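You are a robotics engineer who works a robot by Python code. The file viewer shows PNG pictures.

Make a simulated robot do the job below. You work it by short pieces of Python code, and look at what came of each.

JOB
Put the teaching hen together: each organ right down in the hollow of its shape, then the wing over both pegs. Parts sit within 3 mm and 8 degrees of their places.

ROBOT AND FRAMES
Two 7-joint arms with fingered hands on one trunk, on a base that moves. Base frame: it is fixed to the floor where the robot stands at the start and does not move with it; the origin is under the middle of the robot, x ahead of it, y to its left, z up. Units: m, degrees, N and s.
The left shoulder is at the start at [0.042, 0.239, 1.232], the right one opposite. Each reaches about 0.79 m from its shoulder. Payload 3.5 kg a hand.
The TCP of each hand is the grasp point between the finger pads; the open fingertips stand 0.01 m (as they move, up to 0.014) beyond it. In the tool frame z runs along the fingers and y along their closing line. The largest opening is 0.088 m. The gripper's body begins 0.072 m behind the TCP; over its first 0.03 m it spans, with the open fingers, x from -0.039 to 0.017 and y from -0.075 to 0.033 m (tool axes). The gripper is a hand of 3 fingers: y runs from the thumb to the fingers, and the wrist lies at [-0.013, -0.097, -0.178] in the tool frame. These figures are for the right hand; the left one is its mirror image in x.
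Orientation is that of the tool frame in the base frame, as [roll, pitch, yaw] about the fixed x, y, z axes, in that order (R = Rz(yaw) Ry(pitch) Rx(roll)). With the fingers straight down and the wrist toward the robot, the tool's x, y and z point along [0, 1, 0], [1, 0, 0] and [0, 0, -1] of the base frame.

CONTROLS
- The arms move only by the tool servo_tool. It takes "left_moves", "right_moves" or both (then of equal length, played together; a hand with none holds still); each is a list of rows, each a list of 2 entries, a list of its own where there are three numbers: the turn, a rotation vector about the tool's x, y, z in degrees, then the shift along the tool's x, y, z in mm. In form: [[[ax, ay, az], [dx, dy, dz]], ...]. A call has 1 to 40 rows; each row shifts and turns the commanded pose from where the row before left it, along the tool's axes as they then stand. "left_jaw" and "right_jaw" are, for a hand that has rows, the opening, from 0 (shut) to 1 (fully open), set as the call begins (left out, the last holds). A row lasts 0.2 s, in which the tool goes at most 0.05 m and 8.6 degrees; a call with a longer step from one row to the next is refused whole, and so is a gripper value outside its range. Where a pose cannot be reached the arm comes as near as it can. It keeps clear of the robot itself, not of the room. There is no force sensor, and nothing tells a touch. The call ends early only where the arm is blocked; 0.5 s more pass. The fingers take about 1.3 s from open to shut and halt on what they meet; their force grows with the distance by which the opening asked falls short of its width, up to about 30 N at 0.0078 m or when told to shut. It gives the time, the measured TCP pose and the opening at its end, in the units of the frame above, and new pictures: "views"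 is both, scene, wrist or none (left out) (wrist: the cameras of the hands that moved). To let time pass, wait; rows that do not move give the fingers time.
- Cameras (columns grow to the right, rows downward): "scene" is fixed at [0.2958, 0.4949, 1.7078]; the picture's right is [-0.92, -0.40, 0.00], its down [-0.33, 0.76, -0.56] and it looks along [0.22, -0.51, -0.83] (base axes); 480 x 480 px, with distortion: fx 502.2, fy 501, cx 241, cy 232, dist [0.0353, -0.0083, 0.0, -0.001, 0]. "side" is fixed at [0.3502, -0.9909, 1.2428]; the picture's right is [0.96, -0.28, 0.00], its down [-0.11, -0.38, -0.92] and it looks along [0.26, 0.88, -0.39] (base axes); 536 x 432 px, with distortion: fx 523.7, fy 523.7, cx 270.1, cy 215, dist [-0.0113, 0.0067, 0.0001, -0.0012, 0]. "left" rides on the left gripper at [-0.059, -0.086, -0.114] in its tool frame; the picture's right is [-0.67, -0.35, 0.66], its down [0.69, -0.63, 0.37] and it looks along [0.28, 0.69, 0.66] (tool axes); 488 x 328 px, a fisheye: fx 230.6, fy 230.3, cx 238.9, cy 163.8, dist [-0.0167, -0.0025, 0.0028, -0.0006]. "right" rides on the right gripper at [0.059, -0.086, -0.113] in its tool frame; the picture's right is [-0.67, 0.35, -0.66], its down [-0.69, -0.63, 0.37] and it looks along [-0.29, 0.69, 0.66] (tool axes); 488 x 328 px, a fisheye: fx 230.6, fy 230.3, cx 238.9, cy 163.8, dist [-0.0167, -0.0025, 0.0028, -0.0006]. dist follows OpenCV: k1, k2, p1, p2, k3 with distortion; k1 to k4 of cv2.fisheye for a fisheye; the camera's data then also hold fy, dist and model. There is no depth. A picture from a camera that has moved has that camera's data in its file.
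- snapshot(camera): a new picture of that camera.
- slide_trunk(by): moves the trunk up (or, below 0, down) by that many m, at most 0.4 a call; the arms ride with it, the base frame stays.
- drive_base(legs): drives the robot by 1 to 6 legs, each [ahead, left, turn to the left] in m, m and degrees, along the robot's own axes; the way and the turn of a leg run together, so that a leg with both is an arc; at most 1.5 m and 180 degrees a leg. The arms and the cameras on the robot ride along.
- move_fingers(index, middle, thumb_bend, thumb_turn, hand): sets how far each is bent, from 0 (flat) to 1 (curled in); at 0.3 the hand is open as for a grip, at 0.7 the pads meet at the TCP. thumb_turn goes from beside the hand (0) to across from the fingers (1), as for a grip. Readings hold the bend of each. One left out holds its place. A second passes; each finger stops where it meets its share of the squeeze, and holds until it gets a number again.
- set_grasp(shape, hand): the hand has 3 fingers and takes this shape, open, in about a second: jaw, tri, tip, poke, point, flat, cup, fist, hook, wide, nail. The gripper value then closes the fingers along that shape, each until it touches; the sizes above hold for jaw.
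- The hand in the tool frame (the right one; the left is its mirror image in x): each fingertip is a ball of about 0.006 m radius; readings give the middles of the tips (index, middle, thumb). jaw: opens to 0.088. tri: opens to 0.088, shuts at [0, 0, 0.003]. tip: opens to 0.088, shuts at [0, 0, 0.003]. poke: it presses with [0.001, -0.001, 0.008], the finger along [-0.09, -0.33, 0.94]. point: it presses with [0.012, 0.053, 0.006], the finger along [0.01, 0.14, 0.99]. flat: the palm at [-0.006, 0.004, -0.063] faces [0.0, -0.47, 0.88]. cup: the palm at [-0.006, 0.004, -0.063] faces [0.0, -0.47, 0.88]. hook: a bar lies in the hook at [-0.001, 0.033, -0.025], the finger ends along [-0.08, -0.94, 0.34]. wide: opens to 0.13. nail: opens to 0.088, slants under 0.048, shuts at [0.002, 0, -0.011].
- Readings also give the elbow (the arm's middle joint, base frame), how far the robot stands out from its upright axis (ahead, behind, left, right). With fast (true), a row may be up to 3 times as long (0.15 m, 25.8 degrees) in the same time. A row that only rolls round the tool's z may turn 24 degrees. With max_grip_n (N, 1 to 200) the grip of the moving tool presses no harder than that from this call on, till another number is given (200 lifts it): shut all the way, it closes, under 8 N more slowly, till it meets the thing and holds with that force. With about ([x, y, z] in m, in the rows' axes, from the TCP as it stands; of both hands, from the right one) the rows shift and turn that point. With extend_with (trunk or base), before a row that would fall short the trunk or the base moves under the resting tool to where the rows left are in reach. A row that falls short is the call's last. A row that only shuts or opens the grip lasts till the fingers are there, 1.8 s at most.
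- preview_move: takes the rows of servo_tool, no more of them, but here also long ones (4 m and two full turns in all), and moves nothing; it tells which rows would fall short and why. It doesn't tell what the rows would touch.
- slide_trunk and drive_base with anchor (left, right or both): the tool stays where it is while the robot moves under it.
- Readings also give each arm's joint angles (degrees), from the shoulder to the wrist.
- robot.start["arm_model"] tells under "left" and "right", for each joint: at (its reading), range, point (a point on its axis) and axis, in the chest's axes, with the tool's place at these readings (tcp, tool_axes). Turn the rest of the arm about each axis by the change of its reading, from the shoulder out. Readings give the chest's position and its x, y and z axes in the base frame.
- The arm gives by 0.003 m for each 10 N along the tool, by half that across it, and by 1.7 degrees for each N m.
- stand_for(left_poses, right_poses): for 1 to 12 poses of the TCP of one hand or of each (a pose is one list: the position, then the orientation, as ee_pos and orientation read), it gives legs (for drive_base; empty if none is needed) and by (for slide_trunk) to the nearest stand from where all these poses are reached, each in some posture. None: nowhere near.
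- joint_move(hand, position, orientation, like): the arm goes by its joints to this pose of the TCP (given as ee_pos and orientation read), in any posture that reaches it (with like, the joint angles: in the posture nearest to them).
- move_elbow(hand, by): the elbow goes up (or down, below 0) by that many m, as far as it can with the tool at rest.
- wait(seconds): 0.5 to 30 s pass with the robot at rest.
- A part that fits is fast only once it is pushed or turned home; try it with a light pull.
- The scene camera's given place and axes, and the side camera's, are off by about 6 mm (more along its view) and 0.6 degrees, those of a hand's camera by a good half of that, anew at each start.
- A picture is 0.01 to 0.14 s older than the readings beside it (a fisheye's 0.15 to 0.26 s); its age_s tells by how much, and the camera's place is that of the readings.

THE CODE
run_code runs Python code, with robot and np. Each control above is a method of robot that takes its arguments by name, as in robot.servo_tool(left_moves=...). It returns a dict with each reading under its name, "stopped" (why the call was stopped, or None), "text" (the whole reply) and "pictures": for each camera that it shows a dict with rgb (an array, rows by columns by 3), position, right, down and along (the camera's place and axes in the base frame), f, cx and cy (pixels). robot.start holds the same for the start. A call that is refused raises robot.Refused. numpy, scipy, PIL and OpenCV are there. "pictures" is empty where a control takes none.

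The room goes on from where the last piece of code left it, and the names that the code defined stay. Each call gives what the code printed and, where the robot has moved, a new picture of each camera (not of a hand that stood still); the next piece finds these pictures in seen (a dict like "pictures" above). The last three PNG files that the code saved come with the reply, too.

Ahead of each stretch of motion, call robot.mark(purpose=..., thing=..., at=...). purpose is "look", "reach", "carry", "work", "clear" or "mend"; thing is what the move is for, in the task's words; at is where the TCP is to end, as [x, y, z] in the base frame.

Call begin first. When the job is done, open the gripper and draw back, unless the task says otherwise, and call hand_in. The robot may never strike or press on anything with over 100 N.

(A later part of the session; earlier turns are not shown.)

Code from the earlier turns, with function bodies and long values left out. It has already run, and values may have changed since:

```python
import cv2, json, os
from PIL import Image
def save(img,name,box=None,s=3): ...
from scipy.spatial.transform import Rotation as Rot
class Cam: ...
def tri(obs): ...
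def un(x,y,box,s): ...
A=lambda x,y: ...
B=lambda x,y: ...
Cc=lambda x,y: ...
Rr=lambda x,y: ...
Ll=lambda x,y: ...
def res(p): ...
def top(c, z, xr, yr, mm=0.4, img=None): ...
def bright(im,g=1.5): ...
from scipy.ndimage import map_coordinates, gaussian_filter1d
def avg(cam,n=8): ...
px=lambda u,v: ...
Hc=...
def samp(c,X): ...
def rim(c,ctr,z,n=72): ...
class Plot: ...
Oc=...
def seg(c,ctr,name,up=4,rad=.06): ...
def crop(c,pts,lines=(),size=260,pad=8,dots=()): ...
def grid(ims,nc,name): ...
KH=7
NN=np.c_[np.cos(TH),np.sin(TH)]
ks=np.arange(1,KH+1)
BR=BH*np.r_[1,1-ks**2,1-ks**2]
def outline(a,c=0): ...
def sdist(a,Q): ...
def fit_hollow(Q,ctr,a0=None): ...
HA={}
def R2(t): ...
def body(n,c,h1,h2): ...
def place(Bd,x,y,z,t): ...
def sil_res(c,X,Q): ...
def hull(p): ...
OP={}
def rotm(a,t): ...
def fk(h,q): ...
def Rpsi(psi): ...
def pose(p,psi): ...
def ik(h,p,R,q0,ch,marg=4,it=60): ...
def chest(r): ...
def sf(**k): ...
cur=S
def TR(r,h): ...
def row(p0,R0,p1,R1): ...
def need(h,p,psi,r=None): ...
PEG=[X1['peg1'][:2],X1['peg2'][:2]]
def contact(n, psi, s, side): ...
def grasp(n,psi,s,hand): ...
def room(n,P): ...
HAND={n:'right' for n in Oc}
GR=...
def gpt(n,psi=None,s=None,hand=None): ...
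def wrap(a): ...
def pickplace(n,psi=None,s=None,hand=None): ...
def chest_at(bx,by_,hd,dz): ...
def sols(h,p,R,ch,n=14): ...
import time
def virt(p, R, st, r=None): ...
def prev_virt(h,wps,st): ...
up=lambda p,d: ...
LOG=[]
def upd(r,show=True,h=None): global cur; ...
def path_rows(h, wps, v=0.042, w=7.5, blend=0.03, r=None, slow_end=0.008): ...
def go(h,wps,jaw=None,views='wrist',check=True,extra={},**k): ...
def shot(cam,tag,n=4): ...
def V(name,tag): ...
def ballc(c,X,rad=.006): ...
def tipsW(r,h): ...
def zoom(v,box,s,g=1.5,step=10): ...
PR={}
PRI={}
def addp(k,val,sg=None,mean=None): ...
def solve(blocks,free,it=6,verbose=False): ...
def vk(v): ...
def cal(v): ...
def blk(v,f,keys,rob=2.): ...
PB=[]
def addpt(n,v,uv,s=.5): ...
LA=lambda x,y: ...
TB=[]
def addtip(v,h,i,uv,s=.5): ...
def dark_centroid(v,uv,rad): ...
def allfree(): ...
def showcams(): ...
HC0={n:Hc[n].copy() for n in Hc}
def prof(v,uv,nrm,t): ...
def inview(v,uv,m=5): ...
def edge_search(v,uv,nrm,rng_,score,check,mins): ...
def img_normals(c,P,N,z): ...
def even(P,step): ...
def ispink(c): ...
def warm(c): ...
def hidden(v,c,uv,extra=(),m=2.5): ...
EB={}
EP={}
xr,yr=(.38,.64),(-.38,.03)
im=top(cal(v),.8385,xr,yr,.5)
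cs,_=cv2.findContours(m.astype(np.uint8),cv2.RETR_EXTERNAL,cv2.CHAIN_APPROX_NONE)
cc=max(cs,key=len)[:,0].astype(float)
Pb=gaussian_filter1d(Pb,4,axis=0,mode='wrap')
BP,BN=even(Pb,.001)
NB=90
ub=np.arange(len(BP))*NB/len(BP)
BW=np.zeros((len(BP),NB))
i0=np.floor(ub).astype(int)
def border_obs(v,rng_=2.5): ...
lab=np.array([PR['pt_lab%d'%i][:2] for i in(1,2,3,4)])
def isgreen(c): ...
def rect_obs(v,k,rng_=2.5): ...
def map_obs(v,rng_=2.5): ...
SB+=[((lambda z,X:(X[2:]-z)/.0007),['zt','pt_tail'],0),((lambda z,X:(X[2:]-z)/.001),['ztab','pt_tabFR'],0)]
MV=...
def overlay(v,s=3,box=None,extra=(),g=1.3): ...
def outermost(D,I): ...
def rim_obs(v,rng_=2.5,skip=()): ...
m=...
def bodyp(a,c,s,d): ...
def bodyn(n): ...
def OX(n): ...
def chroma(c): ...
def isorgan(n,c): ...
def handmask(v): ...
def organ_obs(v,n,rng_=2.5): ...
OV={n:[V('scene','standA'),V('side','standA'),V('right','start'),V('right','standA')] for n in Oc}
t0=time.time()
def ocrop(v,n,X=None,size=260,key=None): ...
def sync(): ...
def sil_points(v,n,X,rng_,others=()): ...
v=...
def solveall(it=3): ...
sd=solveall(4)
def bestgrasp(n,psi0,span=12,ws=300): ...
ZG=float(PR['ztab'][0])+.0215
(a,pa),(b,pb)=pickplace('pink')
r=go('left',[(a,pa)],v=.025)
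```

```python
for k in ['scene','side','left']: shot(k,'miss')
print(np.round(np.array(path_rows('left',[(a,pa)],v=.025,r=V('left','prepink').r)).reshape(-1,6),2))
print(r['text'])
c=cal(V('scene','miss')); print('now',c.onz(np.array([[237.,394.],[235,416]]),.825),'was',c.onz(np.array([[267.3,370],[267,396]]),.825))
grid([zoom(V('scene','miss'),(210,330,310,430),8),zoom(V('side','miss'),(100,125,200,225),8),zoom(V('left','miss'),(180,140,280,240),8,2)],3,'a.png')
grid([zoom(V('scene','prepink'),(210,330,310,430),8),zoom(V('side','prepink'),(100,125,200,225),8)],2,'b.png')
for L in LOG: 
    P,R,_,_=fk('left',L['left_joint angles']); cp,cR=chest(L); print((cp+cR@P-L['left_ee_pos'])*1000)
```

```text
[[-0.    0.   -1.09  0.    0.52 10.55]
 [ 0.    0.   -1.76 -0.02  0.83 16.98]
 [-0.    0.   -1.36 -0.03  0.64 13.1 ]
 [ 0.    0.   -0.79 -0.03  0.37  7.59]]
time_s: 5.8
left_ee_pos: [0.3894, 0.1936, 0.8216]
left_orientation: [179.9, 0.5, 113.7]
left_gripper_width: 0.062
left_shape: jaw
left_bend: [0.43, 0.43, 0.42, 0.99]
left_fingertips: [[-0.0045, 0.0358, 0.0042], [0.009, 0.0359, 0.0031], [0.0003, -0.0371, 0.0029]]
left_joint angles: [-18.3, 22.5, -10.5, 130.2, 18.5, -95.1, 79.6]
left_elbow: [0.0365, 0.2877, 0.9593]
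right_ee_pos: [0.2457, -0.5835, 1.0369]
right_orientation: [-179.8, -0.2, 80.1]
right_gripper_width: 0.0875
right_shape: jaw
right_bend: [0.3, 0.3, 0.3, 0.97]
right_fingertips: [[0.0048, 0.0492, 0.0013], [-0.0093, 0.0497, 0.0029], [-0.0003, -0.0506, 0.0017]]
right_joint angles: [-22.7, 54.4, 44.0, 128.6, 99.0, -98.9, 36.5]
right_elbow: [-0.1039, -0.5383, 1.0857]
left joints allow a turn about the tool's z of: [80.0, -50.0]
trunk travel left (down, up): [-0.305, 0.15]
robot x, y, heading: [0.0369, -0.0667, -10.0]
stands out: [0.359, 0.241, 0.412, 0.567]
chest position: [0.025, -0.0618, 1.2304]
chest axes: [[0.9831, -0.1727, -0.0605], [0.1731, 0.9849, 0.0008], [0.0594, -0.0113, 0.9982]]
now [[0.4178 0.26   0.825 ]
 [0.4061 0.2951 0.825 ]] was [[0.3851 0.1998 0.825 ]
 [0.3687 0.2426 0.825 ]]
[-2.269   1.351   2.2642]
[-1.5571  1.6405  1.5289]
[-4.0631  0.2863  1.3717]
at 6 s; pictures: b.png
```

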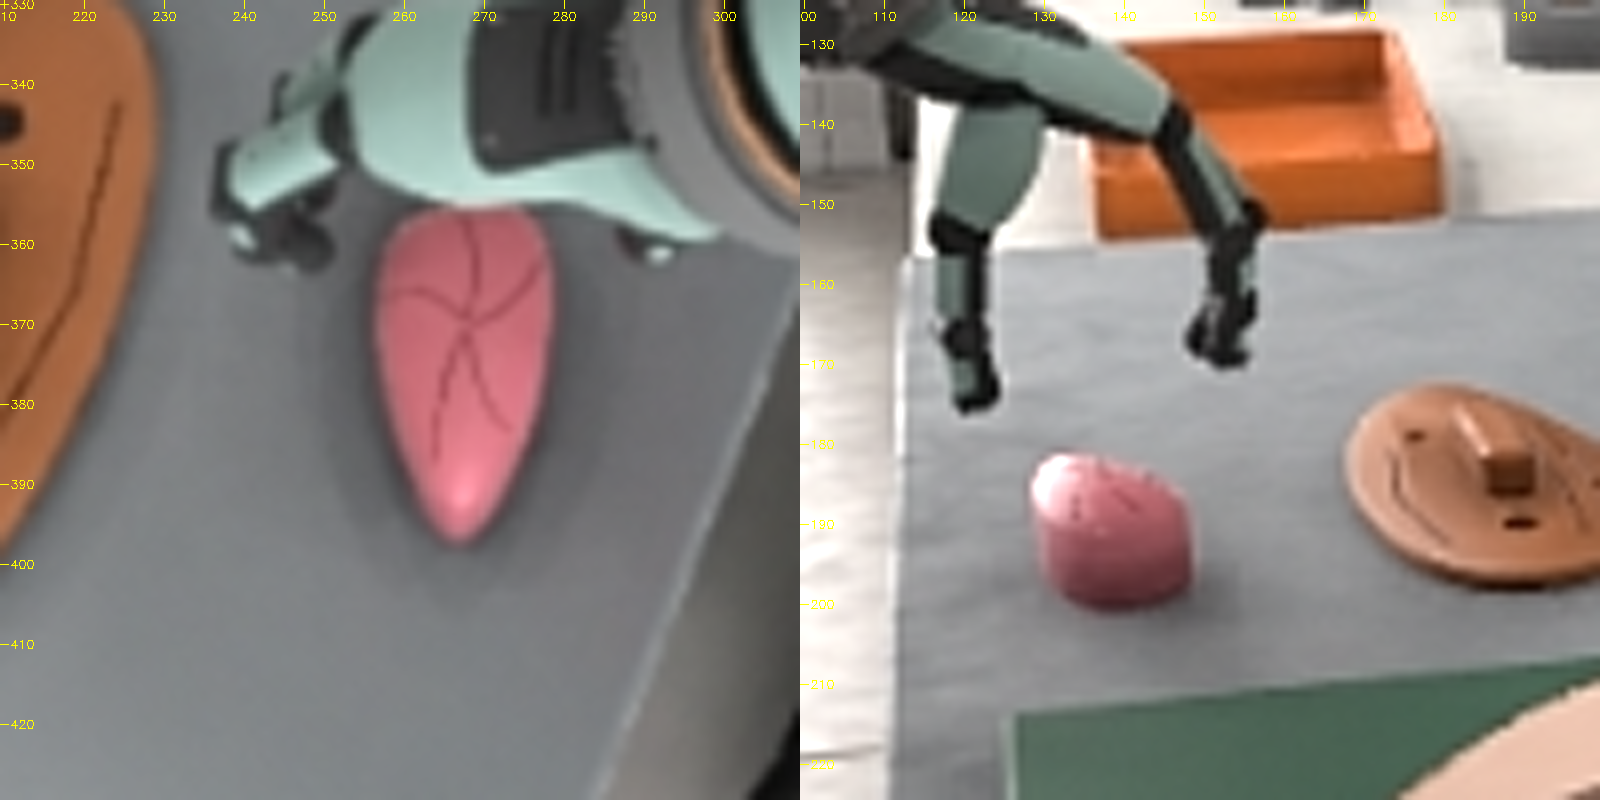

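View /workdir/runs/start0/a.png

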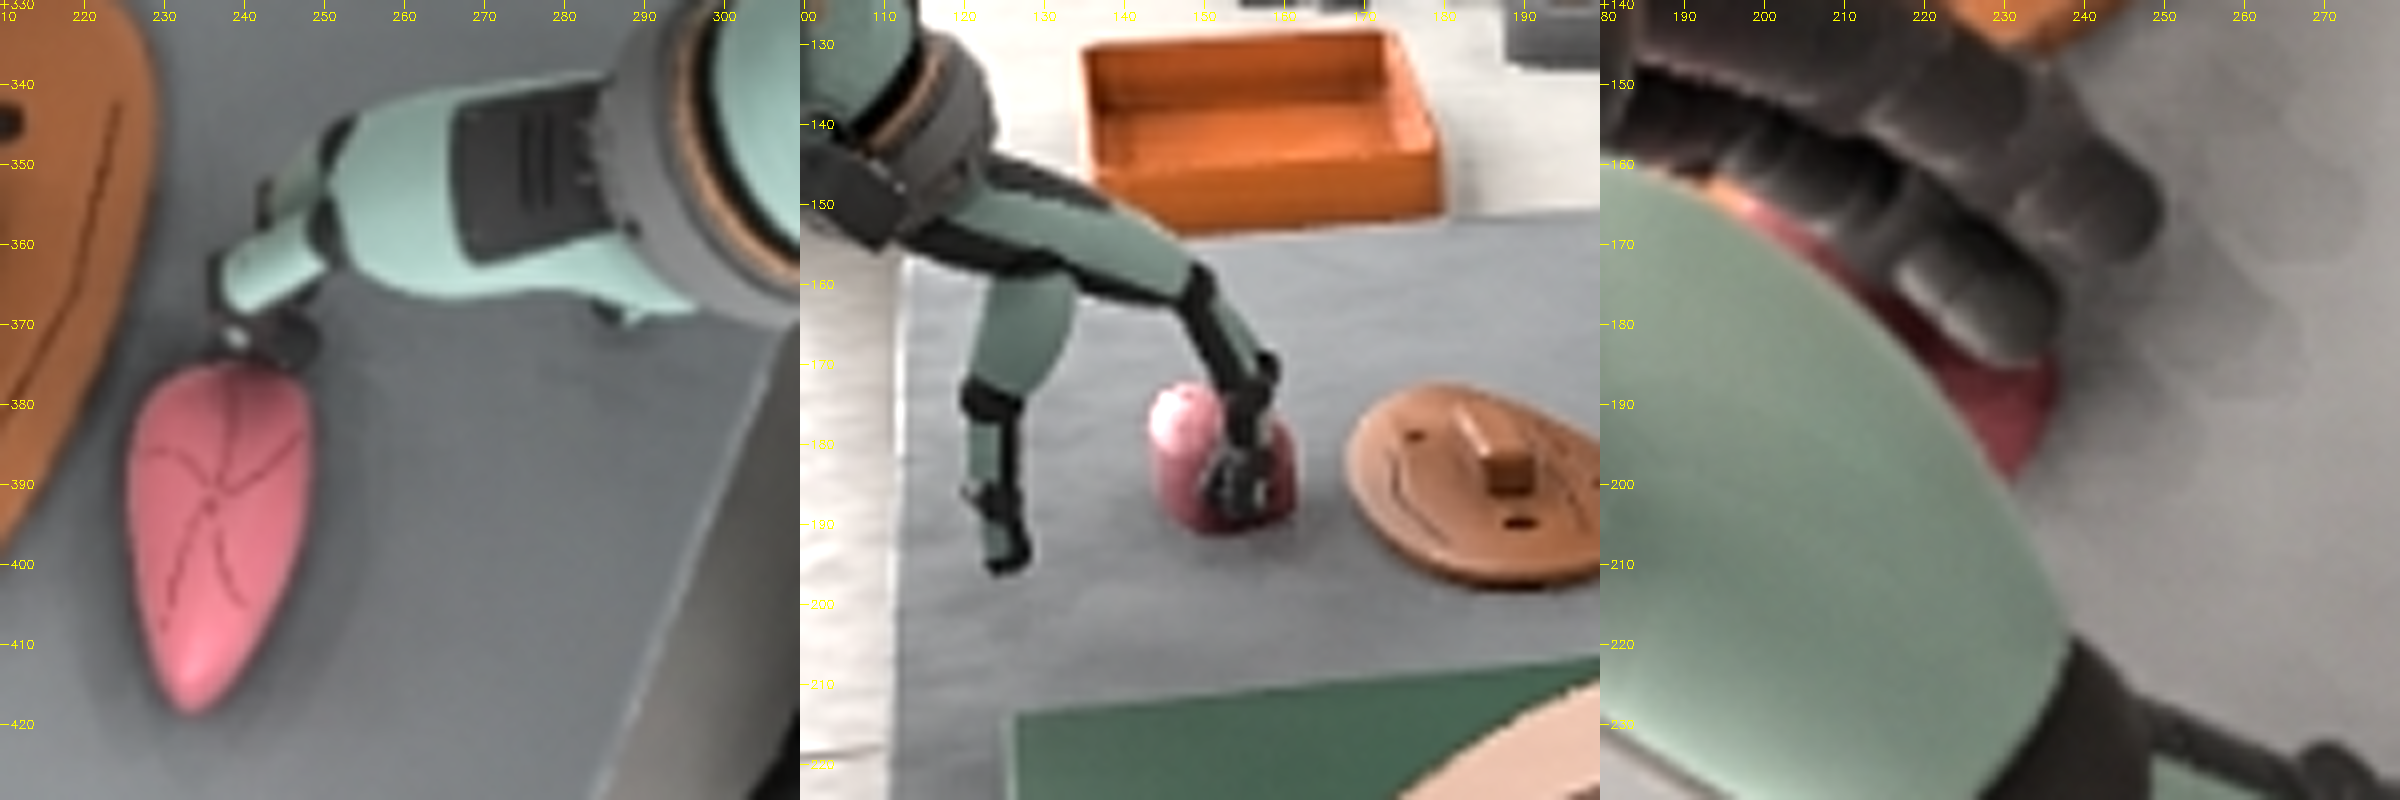

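```python
def reset_organ(n,dxy=(0,0),dth=0):
    # keep the old pictures for the shape, under another pose key
    old='o_%s_old%d'%(n,len(PR)); PR[old]=PR['o_'+n].copy(); PRI[old]=PRI['o_'+n]
    for k in list(EB):
        if k[2]=='o_'+n:
            f,keys,rob=EB.pop(k); EB[(k[0],k[1],old)]=(f,[old if x=='o_'+n else x for x in keys],rob); EP.pop(k,None)
    addp('o_'+n,PR[old]+[*dxy,dth],[.02,.02,.5])
reset_organ('pink',(.0345,.057),np.radians(-3))
OV['pink']=[V('scene','miss'),V('side','miss')]
for rg_ in(5,3,2):
    for v in OV['pink'][:1 if rg_>2 else 2]: organ_obs(v,'pink',rg_)
    solve(list(EB.values()),['o_pink'],4)
sync(); print(OP['pink'],np.degrees(OP['pink'][2]))
T=tipsW(cur,'left'); p=OP['pink']; print('gap of tips',sdist(HA['pink'],(T[:,:2]-p[:2])@R2(p[2]))+.0017-.006)
grid([ocrop(v,'pink',size=500) for v in OV['pink']+[V('left','miss')]],3,'a.png')
(a,pa),(b,pb)=pickplace('pink'); a[2]=ZG; print(a,pa)
```

```text
[0.4197 0.2584 0.5584] 31.995412558278318
gap of tips [0.0159 0.0032 0.0688]
[0.4231 0.2479 0.8223] 17.995412558278304
at 6 s; pictures: a.png
```

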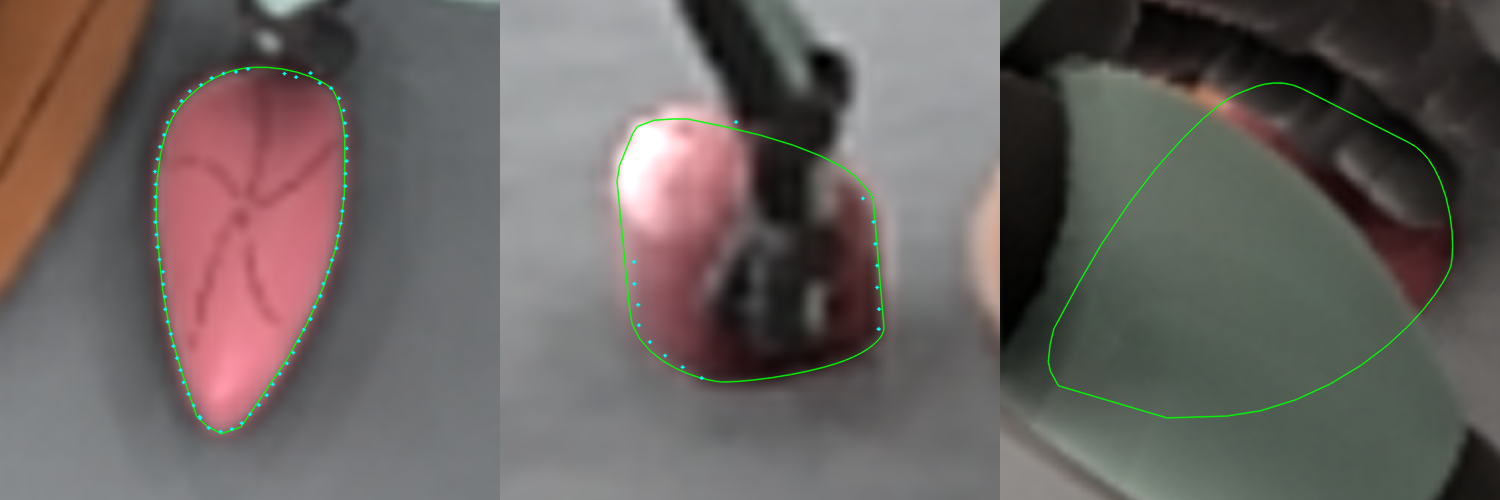

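```python
robot.mark(purpose='mend',thing='pink organ (lung), which slid away',at=[float(v) for v in a])
p0,_=TR(cur,'left')
r=go('left',[(p0+[0,-.004,.048],23.7),(up(a,.04),pa)],v=.025,blend=.012)
for k in ['scene','side','left']: shot(k,'prepink2')
OV['pink']=[V(k,'prepink2') for k in['scene','side','left']]
for v in OV['pink']: organ_obs(v,'pink',3)
map_obs(V('left','prepink2'),3)
sd=solveall(3); sync(); print(OP['pink'],np.degrees(OP['pink'][2]),PR['v_left_prepink2'])
grid([ocrop(v,'pink',size=500) for v in OV['pink']],3,'a.png')
```

```text
left [0.4229, 0.2472, 0.8623] [179.9, -0.1, 107.9] psi 17.9 w 0.0621 q [-15.3, 30.4, 2.3, 130.7, 36.7, -95.9, 69.6] elbow [0.0659, 0.3326, 0.9743]
  tips [[-0.0045, 0.0358, 0.0042], [0.009, 0.0359, 0.0031], [0.0003, -0.0371, 0.0029]]
  t 7.7 base [0.0369, -0.0667, -10.0] chest [0.0269, -0.0599, 1.2293] pitch 3.5
  rows 7 err mm [-0.2 -0.7  0. ] deg [ 0.13 -0.06 -0.1 ]
[0.4195 0.2586 0.5475] 31.368984863751127 [-0.0001 -0.0005 -0.0001 -0.0011  0.0002 -0.0001]
at 8 s; pictures: scene, left, side, a.png
```

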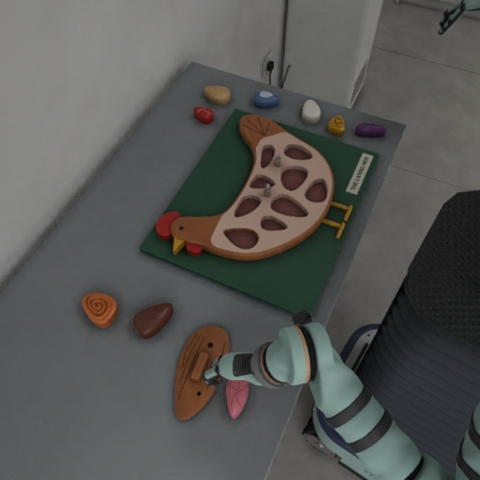

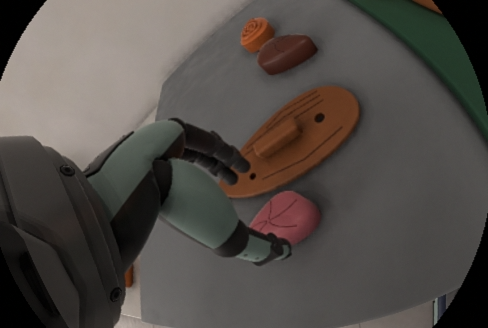

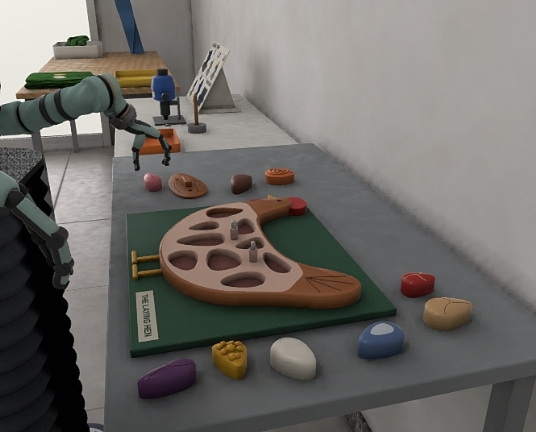

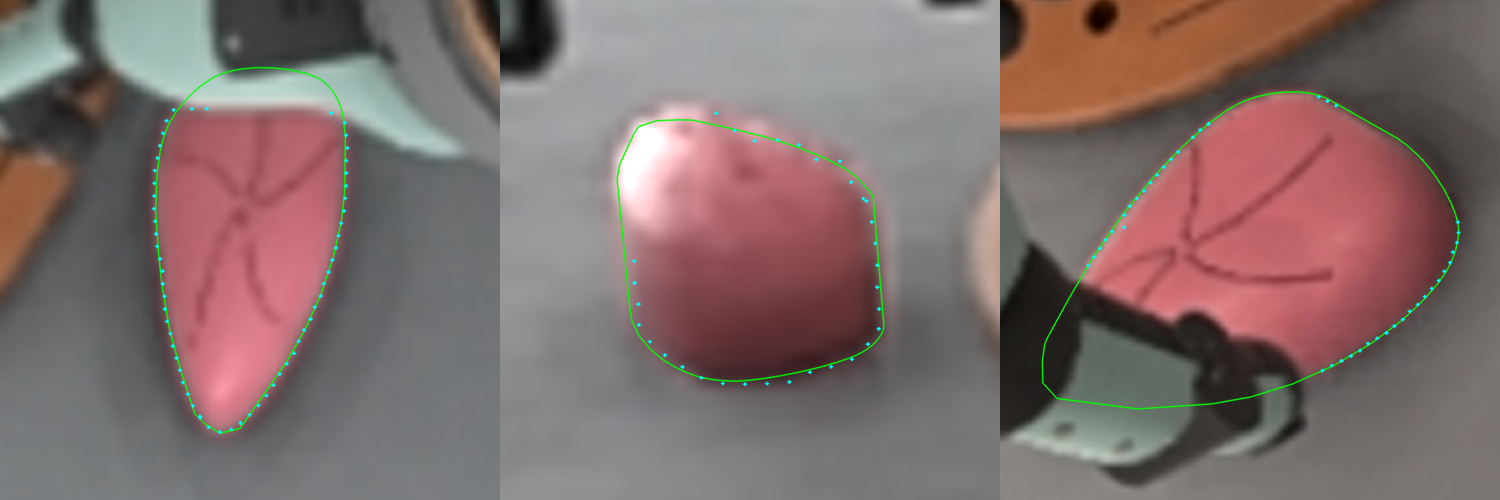

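```python
(a,pa),(b,pb)=pickplace('pink'); a[2]=ZG
robot.mark(purpose='reach',thing='pink organ (lung)',at=[float(v) for v in a])
r=go('left',[(a,pa)],v=.015,slow_end=.005)
def still_there(n,h,tag):
    vs=[shot(k,tag) for k in['scene','side',h]]
    q,_=sil_points(vs[2],n,OX(n),3); res=sil_res(cal(vs[2]),OX(n),q) if len(q) else np.array([9.])
    print('in place?',len(q),'points, median miss %.2f px'%np.median(np.abs(res)))
    grid([ocrop(v,n,size=450) for v in vs],3,'a.png')
    return len(q)>10 and np.median(np.abs(res))<1.2
def close(h,force=10,n=1):
    r=robot.servo_tool(**{h+'_moves':[[[0,0,0],[0,0,0]]]*n,h+'_jaw':0.},max_grip_n=force); upd(r,h=h); return r
if still_there('pink','left','atpink'): close('left')
```

```text
left [0.4203, 0.2475, 0.8215] [179.9, -0.1, 107.6] psi 17.6 w 0.0621 q [-16.8, 29.9, -1.2, 124.5, 29.5, -85.4, 66.8] elbow [0.0567, 0.328, 0.9773]
  tips [[-0.0045, 0.0358, 0.0042], [0.009, 0.0359, 0.0031], [0.0003, -0.0371, 0.0029]]
  t 9.2 base [0.0369, -0.0667, -10.0] chest [0.0269, -0.0601, 1.2292] pitch 3.5
  rows 5 err mm [-2.5 -0.6 -0.8] deg [ 0.13 -0.07  0.23]
in place? 14 points, median miss 0.68 px
left [0.4203, 0.2476, 0.8215] [179.9, -0.1, 107.6] psi 17.6 w 0.033 q [-16.8, 29.9, -1.2, 124.6, 29.5, -85.4, 66.8] elbow [0.0567, 0.328, 0.9773]
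  tips [[-0.0048, 0.0203, 0.0032], [0.0088, 0.0199, 0.0027], [-0.0002, -0.0272, 0.0034]]
  t 10.9 base [0.0369, -0.0667, -10.0] chest [0.0269, -0.0601, 1.2292] pitch 3.5
at 11 s; pictures: scene, left, side, a.png
```

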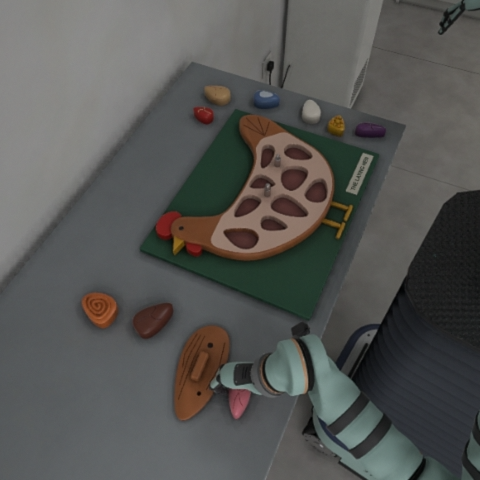

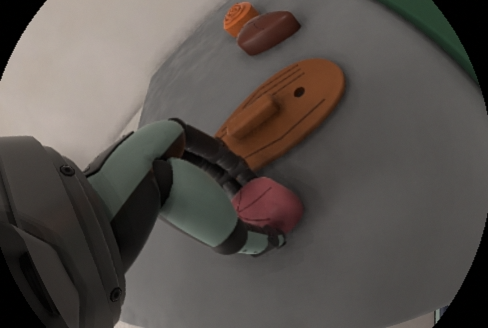

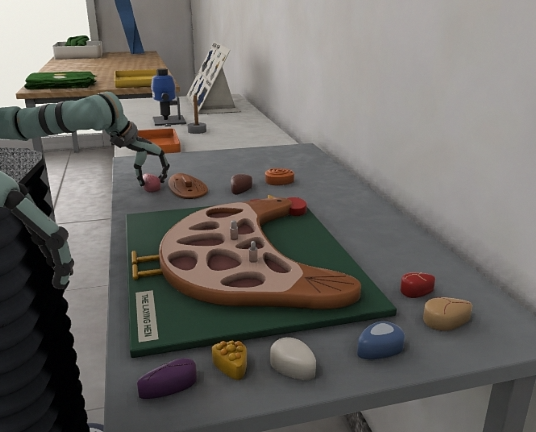

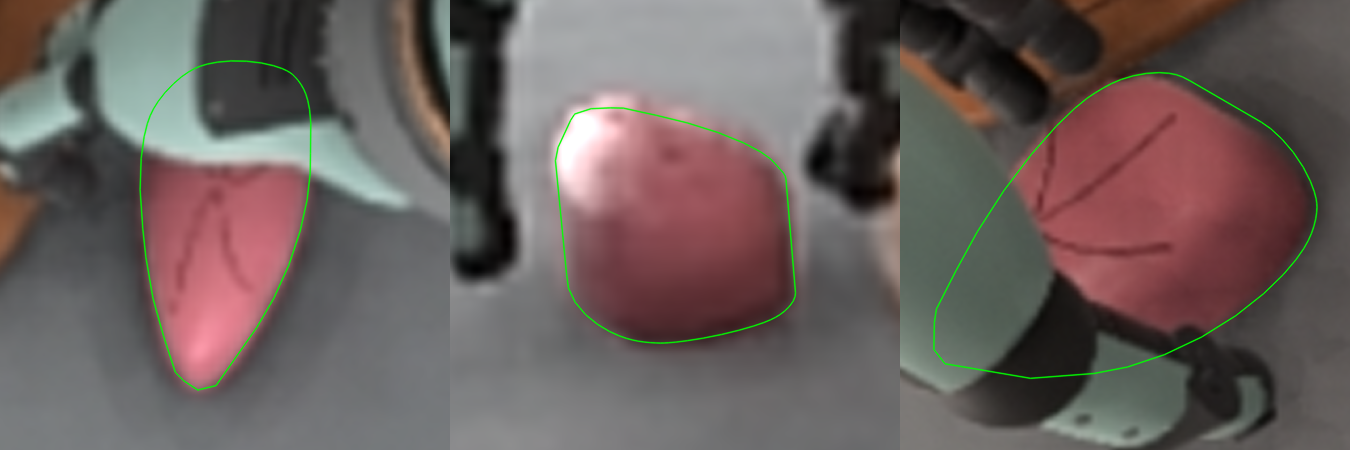

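```python
def tool2world(vh,cam,dv,X):
    p,R=TR(vh.r,vh.name); c0=vh.adj(cam); c1=vh.adj(cam+dv)
    return ((p+X@R.T-c0.pos)@c0.R.T)@c1.R+c1.pos
def trueTCP(vh):
    W=tool2world(vh,PR['cam_'+vh.name],PR[vk(vh)],np.vstack([np.zeros(3),np.eye(3)])); return W[0],(W[1:]-W[0]).T
FLIP=Rpsi(0).T
def inhand(Bd,g): return Bd@(Rot.from_rotvec(g[3:]*[1,1,0]).as_matrix()@FLIP@Rot.from_euler('z',g[5]).as_matrix()).T+g[:3]
def GX(n,vh,gk=None): return tool2world(vh,PR['cam_'+vh.name],PR[vk(vh)],inhand(bodyn(n),PR[gk or 'g_'+n]))
def g_from_world(vh,pw,Rw):
    p,R=trueTCP(vh); Rt=R.T@Rw; M=Rt@FLIP.T   # = tilt * FLIP Rz FLIP^T
    z=M[:,2]; ax=np.cross([0,0,1.],z); tilt=Rot.from_rotvec(ax/max(np.linalg.norm(ax),1e-12)*np.arcsin(np.linalg.norm(ax)))
    Rz=FLIP.T@tilt.as_matrix().T@Rt
    return np.r_[R.T@(pw-p),tilt.as_rotvec()[:2],np.arctan2(Rz[1,0],Rz[0,0])]
def held_obs(v,vh,n,rng_=2.5,gk=None,zmin=None):
    gk=gk or 'g_'+n; key=(v.name,v.tag,gk); EB.pop(key,None); EP.pop(key,None); X=GX(n,vh,gk)
    q,mpp=sil_points(v,n,X,rng_)
    if zmin is not None and len(q):
        Y=X.copy(); Y[:,2]=np.maximum(Y[:,2],zmin); q=q[np.abs(sil_res(cal(v),Y,q)-sil_res(cal(v),X,q))<.2]
    if len(q)<6: return
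    sg=np.hypot(.35,.0004/mpp)*1.5
    def f(cv,dv,ch,dh,g,a,cl,s,d): return sil_res(v.adj(cv+dv),tool2world(vh,ch,dh,inhand(bodyp(a,cl,s,d),g)),q)/sg
    def fh(cv,dv,g,a,cl,s,d): return f(cv,dv,cv,dv,g,a,cl,s,d)
    tail=[gk,'h_'+n,'clear','s_'+n,'d_'+n]
    EB[key]=(fh,['cam_'+v.name,vk(v)]+tail,1.5) if v is vh else (f,['cam_'+v.name,vk(v),'cam_'+vh.name,vk(vh)]+tail,1.5); EP[key]=q
def tip_block(n,vh,gk=None):
    gk=gk or 'g_'+n; T=np.array(vh.r[vh.name+'_fingertips']); a=PR['h_'+n]+PR['d_'+n]; cl=PR['clear'][0]
    def f(g):
        E=inhand(np.vstack([np.zeros(3),np.eye(3)]),g); L=(T-E[0])@(E[1:]-E[0]).T; d=sdist(a,L[:,:2])+cl-.006
        return np.array([(d[0]-d[1])/.0007,((d[0]+d[1])/2-d[2])/.0015])
    return (f,[gk],2.)
def wpose(n,vh,gk=None):
    E=tool2world(vh,PR['cam_'+vh.name],PR[vk(vh)],inhand(np.vstack([np.zeros(3),np.eye(3)]),PR[gk or 'g_'+n])); return E[0],(E[1:]-E[0]).T
def gripped(n,tag):
    h=HAND[n]; vs=[shot(k,tag) for k in['scene','side',h]]; vh=vs[2]; p=PR['o_'+n]; map_obs(vh,3); solve(list(EB.values()),[vk(vh)],3)
    g=g_from_world(vh,np.r_[p[:2],PR['ztab']],Rot.from_euler('z',p[2]).as_matrix()); g0=g.copy()
    addp('g_'+n,g,[.004,.005,.0006,.012,.012,.12]); tb=tip_block(n,vh); solve([tb],['g_'+n],4)
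    for rg_ in(6,4,2.5,2):
        for v in vs: held_obs(v,vh,n,rg_ if v.fish else min(rg_,3))
        sd=solve(list(EB.values())+[tb],['g_'+n,vk(vh)],4)
    g=PR['g_'+n]; print('in hand',(g[:3]*1000).round(1),np.degrees(g[3:]).round(1),'moved',((g-g0)[:3]*1000).round(1),np.degrees((g-g0)[3:]).round(1),'sd',(sd['g_'+n][:3]*1000).round(2),np.degrees(sd['g_'+n][3:]).round(2),'tips',tb[0](g).round(1))
    grid([ocrop(v,n,GX(n,vh),500,'g_'+n) for v in vs],3,'a.png'); return vh
vh=gripped('pink','grip_pink')
```

```text
in hand [ 8.3 -0.8 21. ] [-0.1  0.  13.5] moved [-0.3 -4.6  0.1] [-0.2  0.1 -0.3] sd [0.66 0.52 0.44] [0.6  0.6  0.69] tips [ 0.6 -1.7]
at 11 s; pictures: a.png
```

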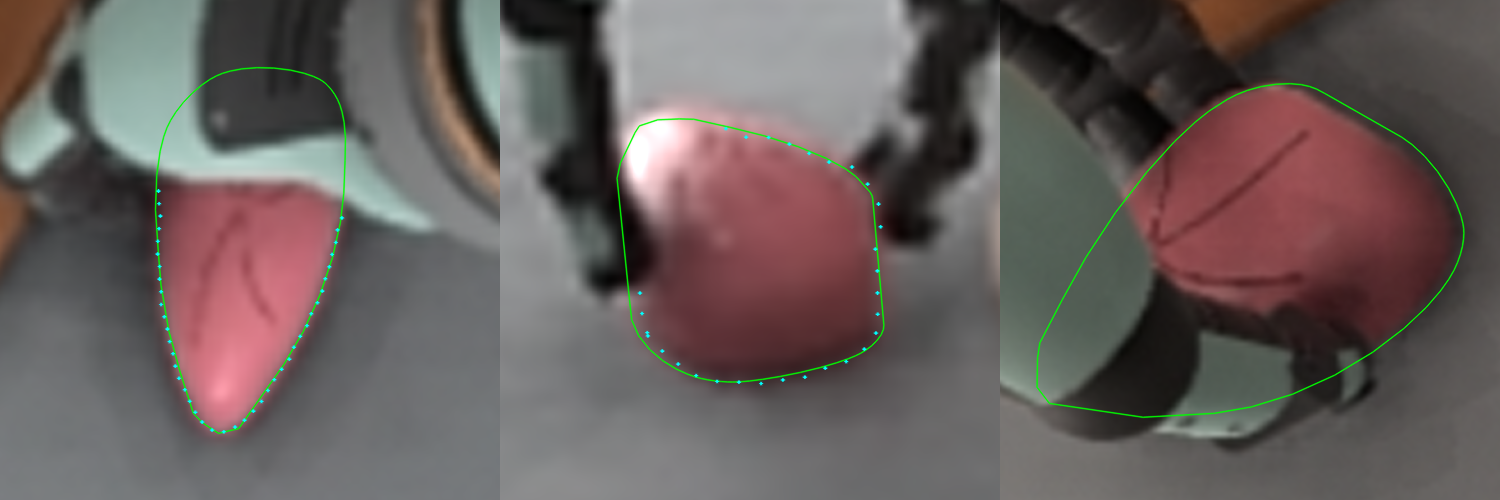

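```python
def handmask(v):
    if not v.fish: return None
    if hasattr(v,'hm2'): return v.hm2
    c=v.adj(PR['cam_'+v.name]); T=c.proj(tipsW(v.r,v.name)); m=np.zeros((328,488),np.uint8)
    mir=(lambda u:np.array(u,float)) if v.name=='left' else (lambda u:np.array([482.-u[0],u[1]]))
    def cap(a,b,r): cv2.line(m,tuple(np.round(a).astype(int).tolist()),tuple(np.round(b).astype(int).tolist()),1,int(2*r))
    for t in T[:2]: cap(t,mir((185,140)),10)
    j=mir((238,236))*.45+T[2]*.55+mir((2,5))-mir((0,0))
    cap(T[2],j,13); cap(j,mir((232,236)),17); cap(mir((215,222)),mir((170,185)),30); cap(mir((170,170)),mir((0,230)),50)
    I=v.rgb; R,G,B=I[...,0],I[...,1],I[...,2]
    near=cv2.dilate(m,np.ones((21,21),np.uint8))>0
    t=((G>1.07*R)&(B>.85*G)&(B<1.1*G)&(G>45)|((I.max(-1)<36)&(R<1.3*G)&(G<1.2*R)&(B<1.22*G)))&near
    v.hm2=(m>0)|(cv2.dilate(cv2.morphologyEx(t.astype(np.uint8),cv2.MORPH_OPEN,np.ones((2,2),np.uint8)),np.ones((5,5),np.uint8))>0); return v.hm2
def fit_held(n,vs,gk=None,rs=(5,3,2),zmin=None,name='a.png'):
    gk=gk or 'g_'+n; vh=vs[-1]; tb=tip_block(n,vh,gk); g0=PR[gk].copy()
    for rg_ in rs:
        for v in vs: held_obs(v,vh,n,rg_ if v.fish else min(rg_,3),gk,zmin)
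        sd=solve(list(EB.values())+[tb],[gk,vk(vh)],4)
    g=PR[gk]; print('in hand',(g[:3]*1000).round(1),np.degrees(g[3:]).round(1),'moved',((g-g0)[:3]*1000).round(1),np.degrees((g-g0)[3:]).round(1),'sd',(sd[gk][:3]*1000).round(2),np.degrees(sd[gk][3:]).round(2),'tips',tb[0](g).round(1),'view',(PR[vk(vh)][:3]*1000).round(1),np.degrees(PR[vk(vh)][3:]).round(2))
    grid([ocrop(v,n,GX(n,vh,gk),500,gk) for v in vs],len(vs),name)
fit_held('pink',[V(k,'grip_pink') for k in['scene','side','left']])
im=bright(vh.rgb,1.6); im[handmask(vh)]//=2; save(im,'b.png',(150,110,330,280),5)
```

```text
in hand [10.  -0.4 20.8] [-0.2  0.2 14. ] moved [ 1.7  0.4 -0.3] [-0.1  0.2  0.5] sd [0.19 0.29 0.4 ] [0.59 0.52 0.68] tips [ 1.2 -2.3] view [ 0.7 -0.5 -0.1] [-0.07 -0.08  0.02]
at 11 s; pictures: a.png, b.png
```

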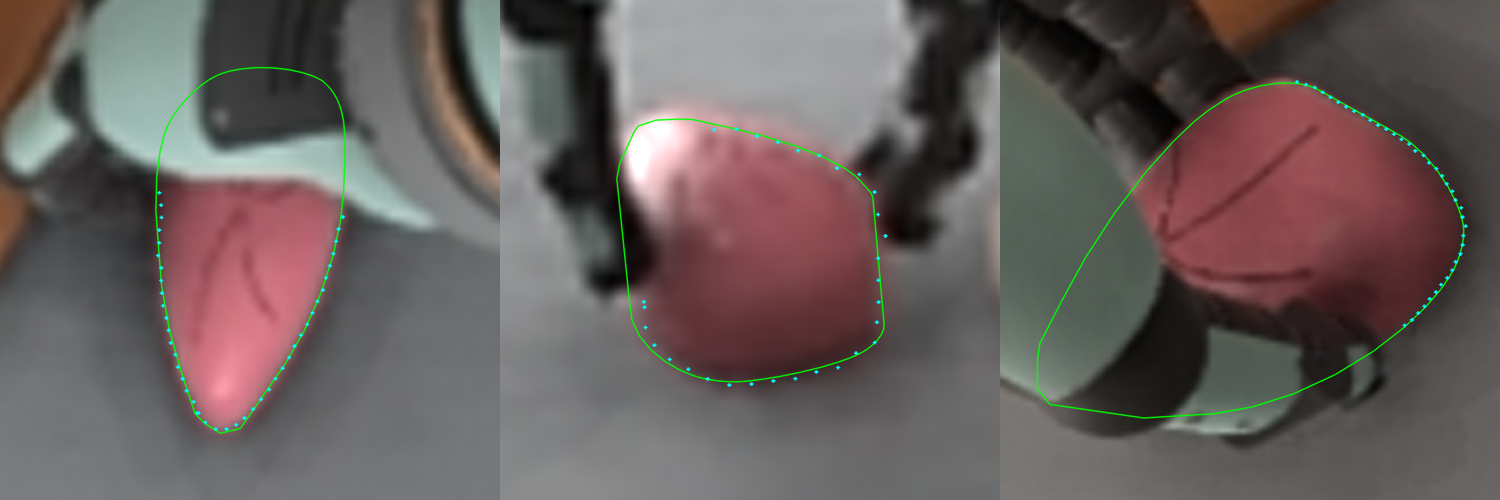

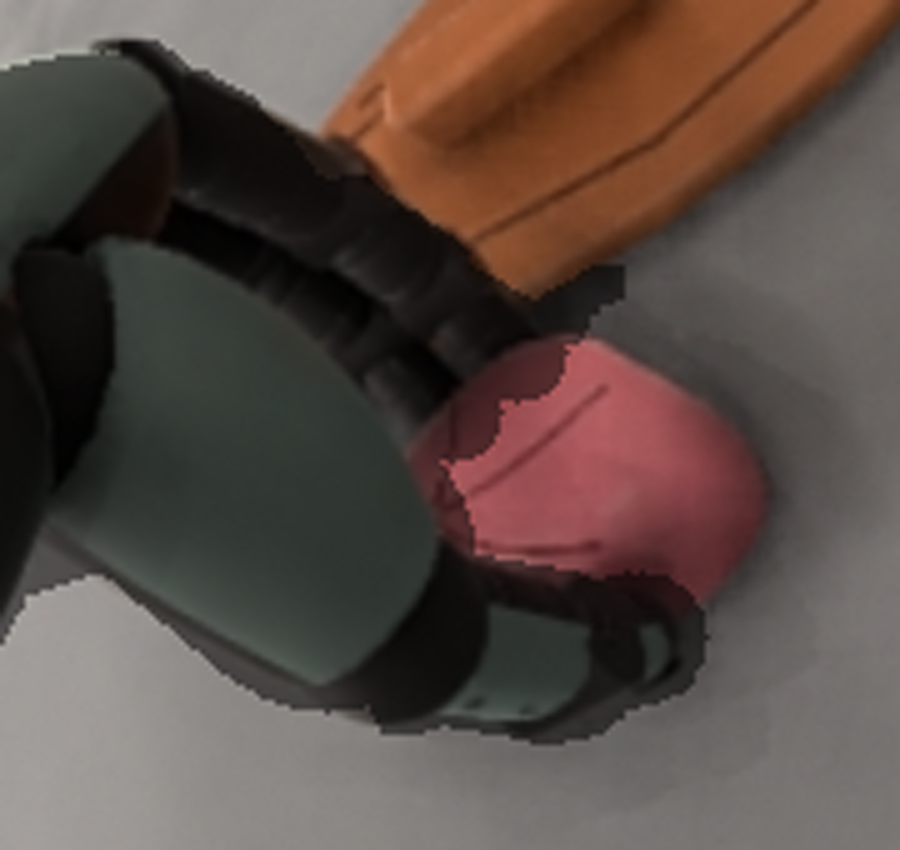

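```python
def handmask(v):
    if not v.fish: return None
    if hasattr(v,'hm3'): return v.hm3
    c=v.adj(PR['cam_'+v.name]); T=c.proj(tipsW(v.r,v.name)); m=np.zeros((328,488),np.uint8)
    mir=(lambda u:np.array(u,float)) if v.name=='left' else (lambda u:np.array([482.-u[0],u[1]]))
    def cap(a,b,r): cv2.line(m,tuple(np.round(a).astype(int).tolist()),tuple(np.round(b).astype(int).tolist()),1,int(2*r))
    j=mir((238,236))*.45+T[2]*.55+mir((2,5))-mir((0,0))
    cap(T[2],j,13); cap(j,mir((232,236)),17); cap(mir((215,222)),mir((170,185)),30); cap(mir((170,170)),mir((0,230)),50)
    I=v.rgb; R,G,B=I[...,0],I[...,1],I[...,2]
    near=cv2.dilate(m,np.ones((15,15),np.uint8))>0
    t=((G>1.07*R)&(B>.85*G)&(B<1.1*G)&(G>45)|((I.max(-1)<36)&(R<1.3*G)&(G<1.2*R)&(B<1.22*G)))&near
    if v.r[v.name+'_gripper_width']>.058 or 'pre' in v.tag:
        for a_ in T[:2]: cap(a_,mir((185,140)),10)
    v.hm3=(m>0)|(cv2.dilate(cv2.morphologyEx(t.astype(np.uint8),cv2.MORPH_OPEN,np.ones((2,2),np.uint8)),np.ones((5,5),np.uint8))>0); return v.hm3
VS=np.r_[[.0009]*3,[np.radians(.13)]*3]
def vk(v):
    k='v_none' if v.name in('scene','side') else 'v_%s_%s'%(v.name,v.tag)
    if k not in PR: addp(k,np.zeros(6),VS)
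    return k
for k in PR:
    if k.startswith('v_'): PRI[k]=(np.zeros(6),VS)
fit_held('pink',[V(k,'grip_pink') for k in['scene','side','left']],rs=(2.5,))
def target(n,zb,gk=None,off=(0,0)):
    E=inhand(np.vstack([np.zeros(3),np.eye(3)]),PR[gk or 'g_'+n]); Rg=(E[1:]-E[0]).T
    R=Rg.T; return np.r_[HC0[n]+off,zb]-R@E[0],R
ZH=float(PR['zt'][0])
p0,R0=TR(cur,'left'); pt,Rt=target('pink',ZH+.006)
robot.mark(purpose='carry',thing='pink organ (lung)',at=[float(v) for v in target('pink',ZH-.012)[0]])
r=go('left',[(up(p0,.085),R0),(up(pt,.045),Rt),(pt,Rt)],blend=.03)
```

```text
in hand [ 9.9 -0.3 20.4] [-0.   0.2 14. ] moved [-0.1  0.1 -0.4] [ 0.2  0.  -0.1] sd [0.19 0.34 0.43] [0.59 0.53 0.69] tips [ 1.2 -2.4] view [ 1.2 -0.6  0.1] [-0.04 -0.06  0.01]
left [0.5605, -0.1291, 0.8652] [-179.9, 0.2, 76.0] psi -14.0 w 0.0321 q [40.2, 11.5, -39.6, 85.2, 34.2, -92.4, 74.1] elbow [0.3168, 0.1466, 1.0]
  tips [[-0.0059, 0.021, 0.003], [0.0088, 0.0199, 0.0027], [-0.0008, -0.0266, 0.0026]]
  t 14.9 base [0.0369, -0.0667, -10.0] chest [0.0285, -0.0624, 1.2299] pitch 3.6
  rows 15 err mm [ 0.7 -0.5  0.5] deg [ 0.04  0.08 -0.05]
at 15 s; pictures: scene, left, side, a.png
```

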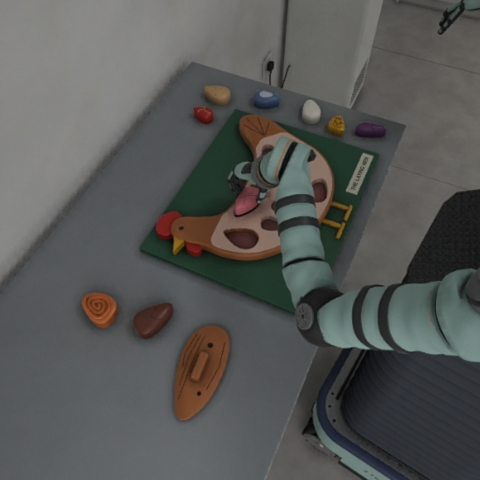

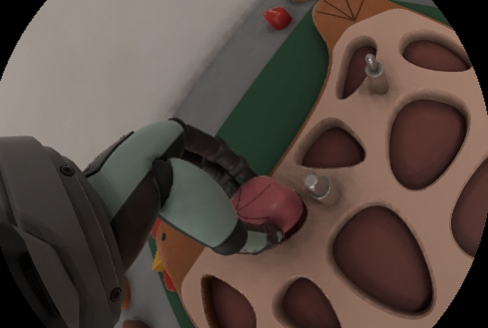

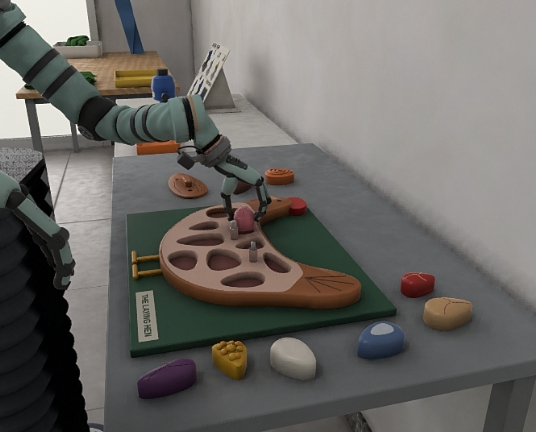

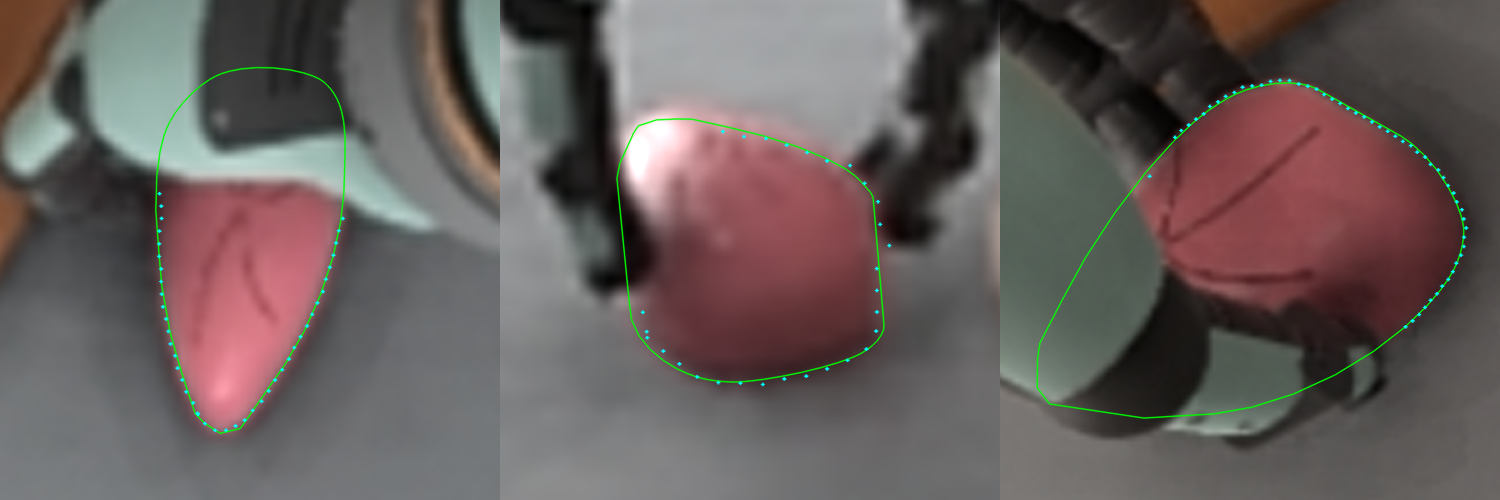

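```python
FILLED=[]
def seated(n): return place(bodyn(n),*HC0[n],PR['zt'][0]-.012,0)
def above(X): Y=X.copy(); Y[:,2]=np.maximum(Y[:,2],PR['zt'][0]); return Y
def hidden(v,c,uv,extra=(),m=2.5):
    hid=np.zeros(len(uv),bool)
    pegs=[np.array([[PR['pt_'+k][0]+.0085*a,PR['pt_'+k][1]+.0085*b,z] for a,b in NN[::15] for z in(.838,.877)]) for k in('peg1','peg2')]
    for X in pegs+list(extra)+list(getattr(v,'occ',[])): hid|=sil_res(c,X,uv)<m
    if v.fish: hid|=handmask(v)[np.clip(uv[:,1].round().astype(int),0,327),np.clip(uv[:,0].round().astype(int),0,487)]
    return hid
def ispink(c): s=c.sum(-1)+1e-6; return (c[:,0]/s>.365)&(c[:,0]/s<.47)&(c[:,2]/s>.235)&(c[:,1]/s>.29)&(c[:,0]>62)
def report(n,vh,gk=None):
    pw,Rw=wpose(n,vh,gk); o=outline(PR['h_'+n]+PR['d_'+n],PR['clear'][0]); m=np.array([PR['h_'+n][1],PR['h_'+n][1+KH]])
    W=pw+np.c_[o,np.zeros(120)]@Rw.T; gap=-sdist(PR['h_'+n],W[:,:2]-HC0[n])
    print(n,'off mm',((pw[:2]-HC0[n])*1000).round(1),'bottom over top mm %.1f..%.1f'%((W[:,2].min()-PR['zt'][0])*1000,(W[:,2].max()-PR['zt'][0])*1000),'rot',np.degrees(Rot.from_matrix(Rw).as_rotvec()).round(1),'gap %.1f..%.1f'%(gap.min()*1000,gap.max()*1000))
def hover(n,tag,prev=None,loose=1.,full=True):
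    h=HAND[n]; vs=[shot(k,tag) for k in['scene','side',h]]; vh=vs[2]; gk='g_%s_%s'%(n,tag)
    addp(gk,PR[prev or 'g_'+n],np.r_[.001,.001,.001,.04,.04,.03]*loose); vk(vh)
    vh.occ=[GX(n,vh,gk)]+[above(seated(m)) for m in FILLED]; vh.filled=list(FILLED)
    for rg_ in(5,3,2):
        map_obs(vh,rg_); solve(list(EB.values()),[vk(vh)],4)
    if full: solveall(3); map_obs(vh,2); sync()
    fit_held(n,vs,gk); report(n,vh,gk); showcams()
    Image.fromarray(overlay(vh,4,(150,0,488,328) if h=='left' else (0,0,338,328),[(hull(cal(vh).proj(GX(n,vh,gk))),(255,255,0))],1.5)).save('b.png')
    return vh,gk
vh,gk=hover('pink','hov_pink'); print(PR['zt'],PR['ztab'],PR['clear'])
grid([zoom(V('left',t),(215,155,320,260),7,1.8) for t in('grip_pink','hov_pink')],2,'c.png')
```

```text
in hand [ 6.9 -1.3 22.2] [ 0.8 -2.  15.2] moved [-3.  -1.   1.9] [ 0.8 -2.2  1.2] sd [0.2 0.3 0.3] [1.08 0.63 0.63] tips [ 1.2 -1.1] view [-0.3  0.2  0.4] [ 0.03  0.15 -0.06]
pink off mm [-0.4 -2.5] bottom over top mm 3.8..6.4 rot [-1.8  1.3  1.2] gap -0.9..5.2
scene [-3.3 -2.5  1.3] [-0.53  0.41 -0.32]
side [ 2.  -1.  -2.5] [ 0.09 -0.34 -0.04]
right [ 0.8  1.5 -2.5] [-0.15 -0.12  0.11]
left [-4.1  1.6  0.8] [ 0.35  0.15 -0.24]
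[0.838] [0.8003] [0.002]
at 15 s; pictures: a.png, b.png, c.png
```

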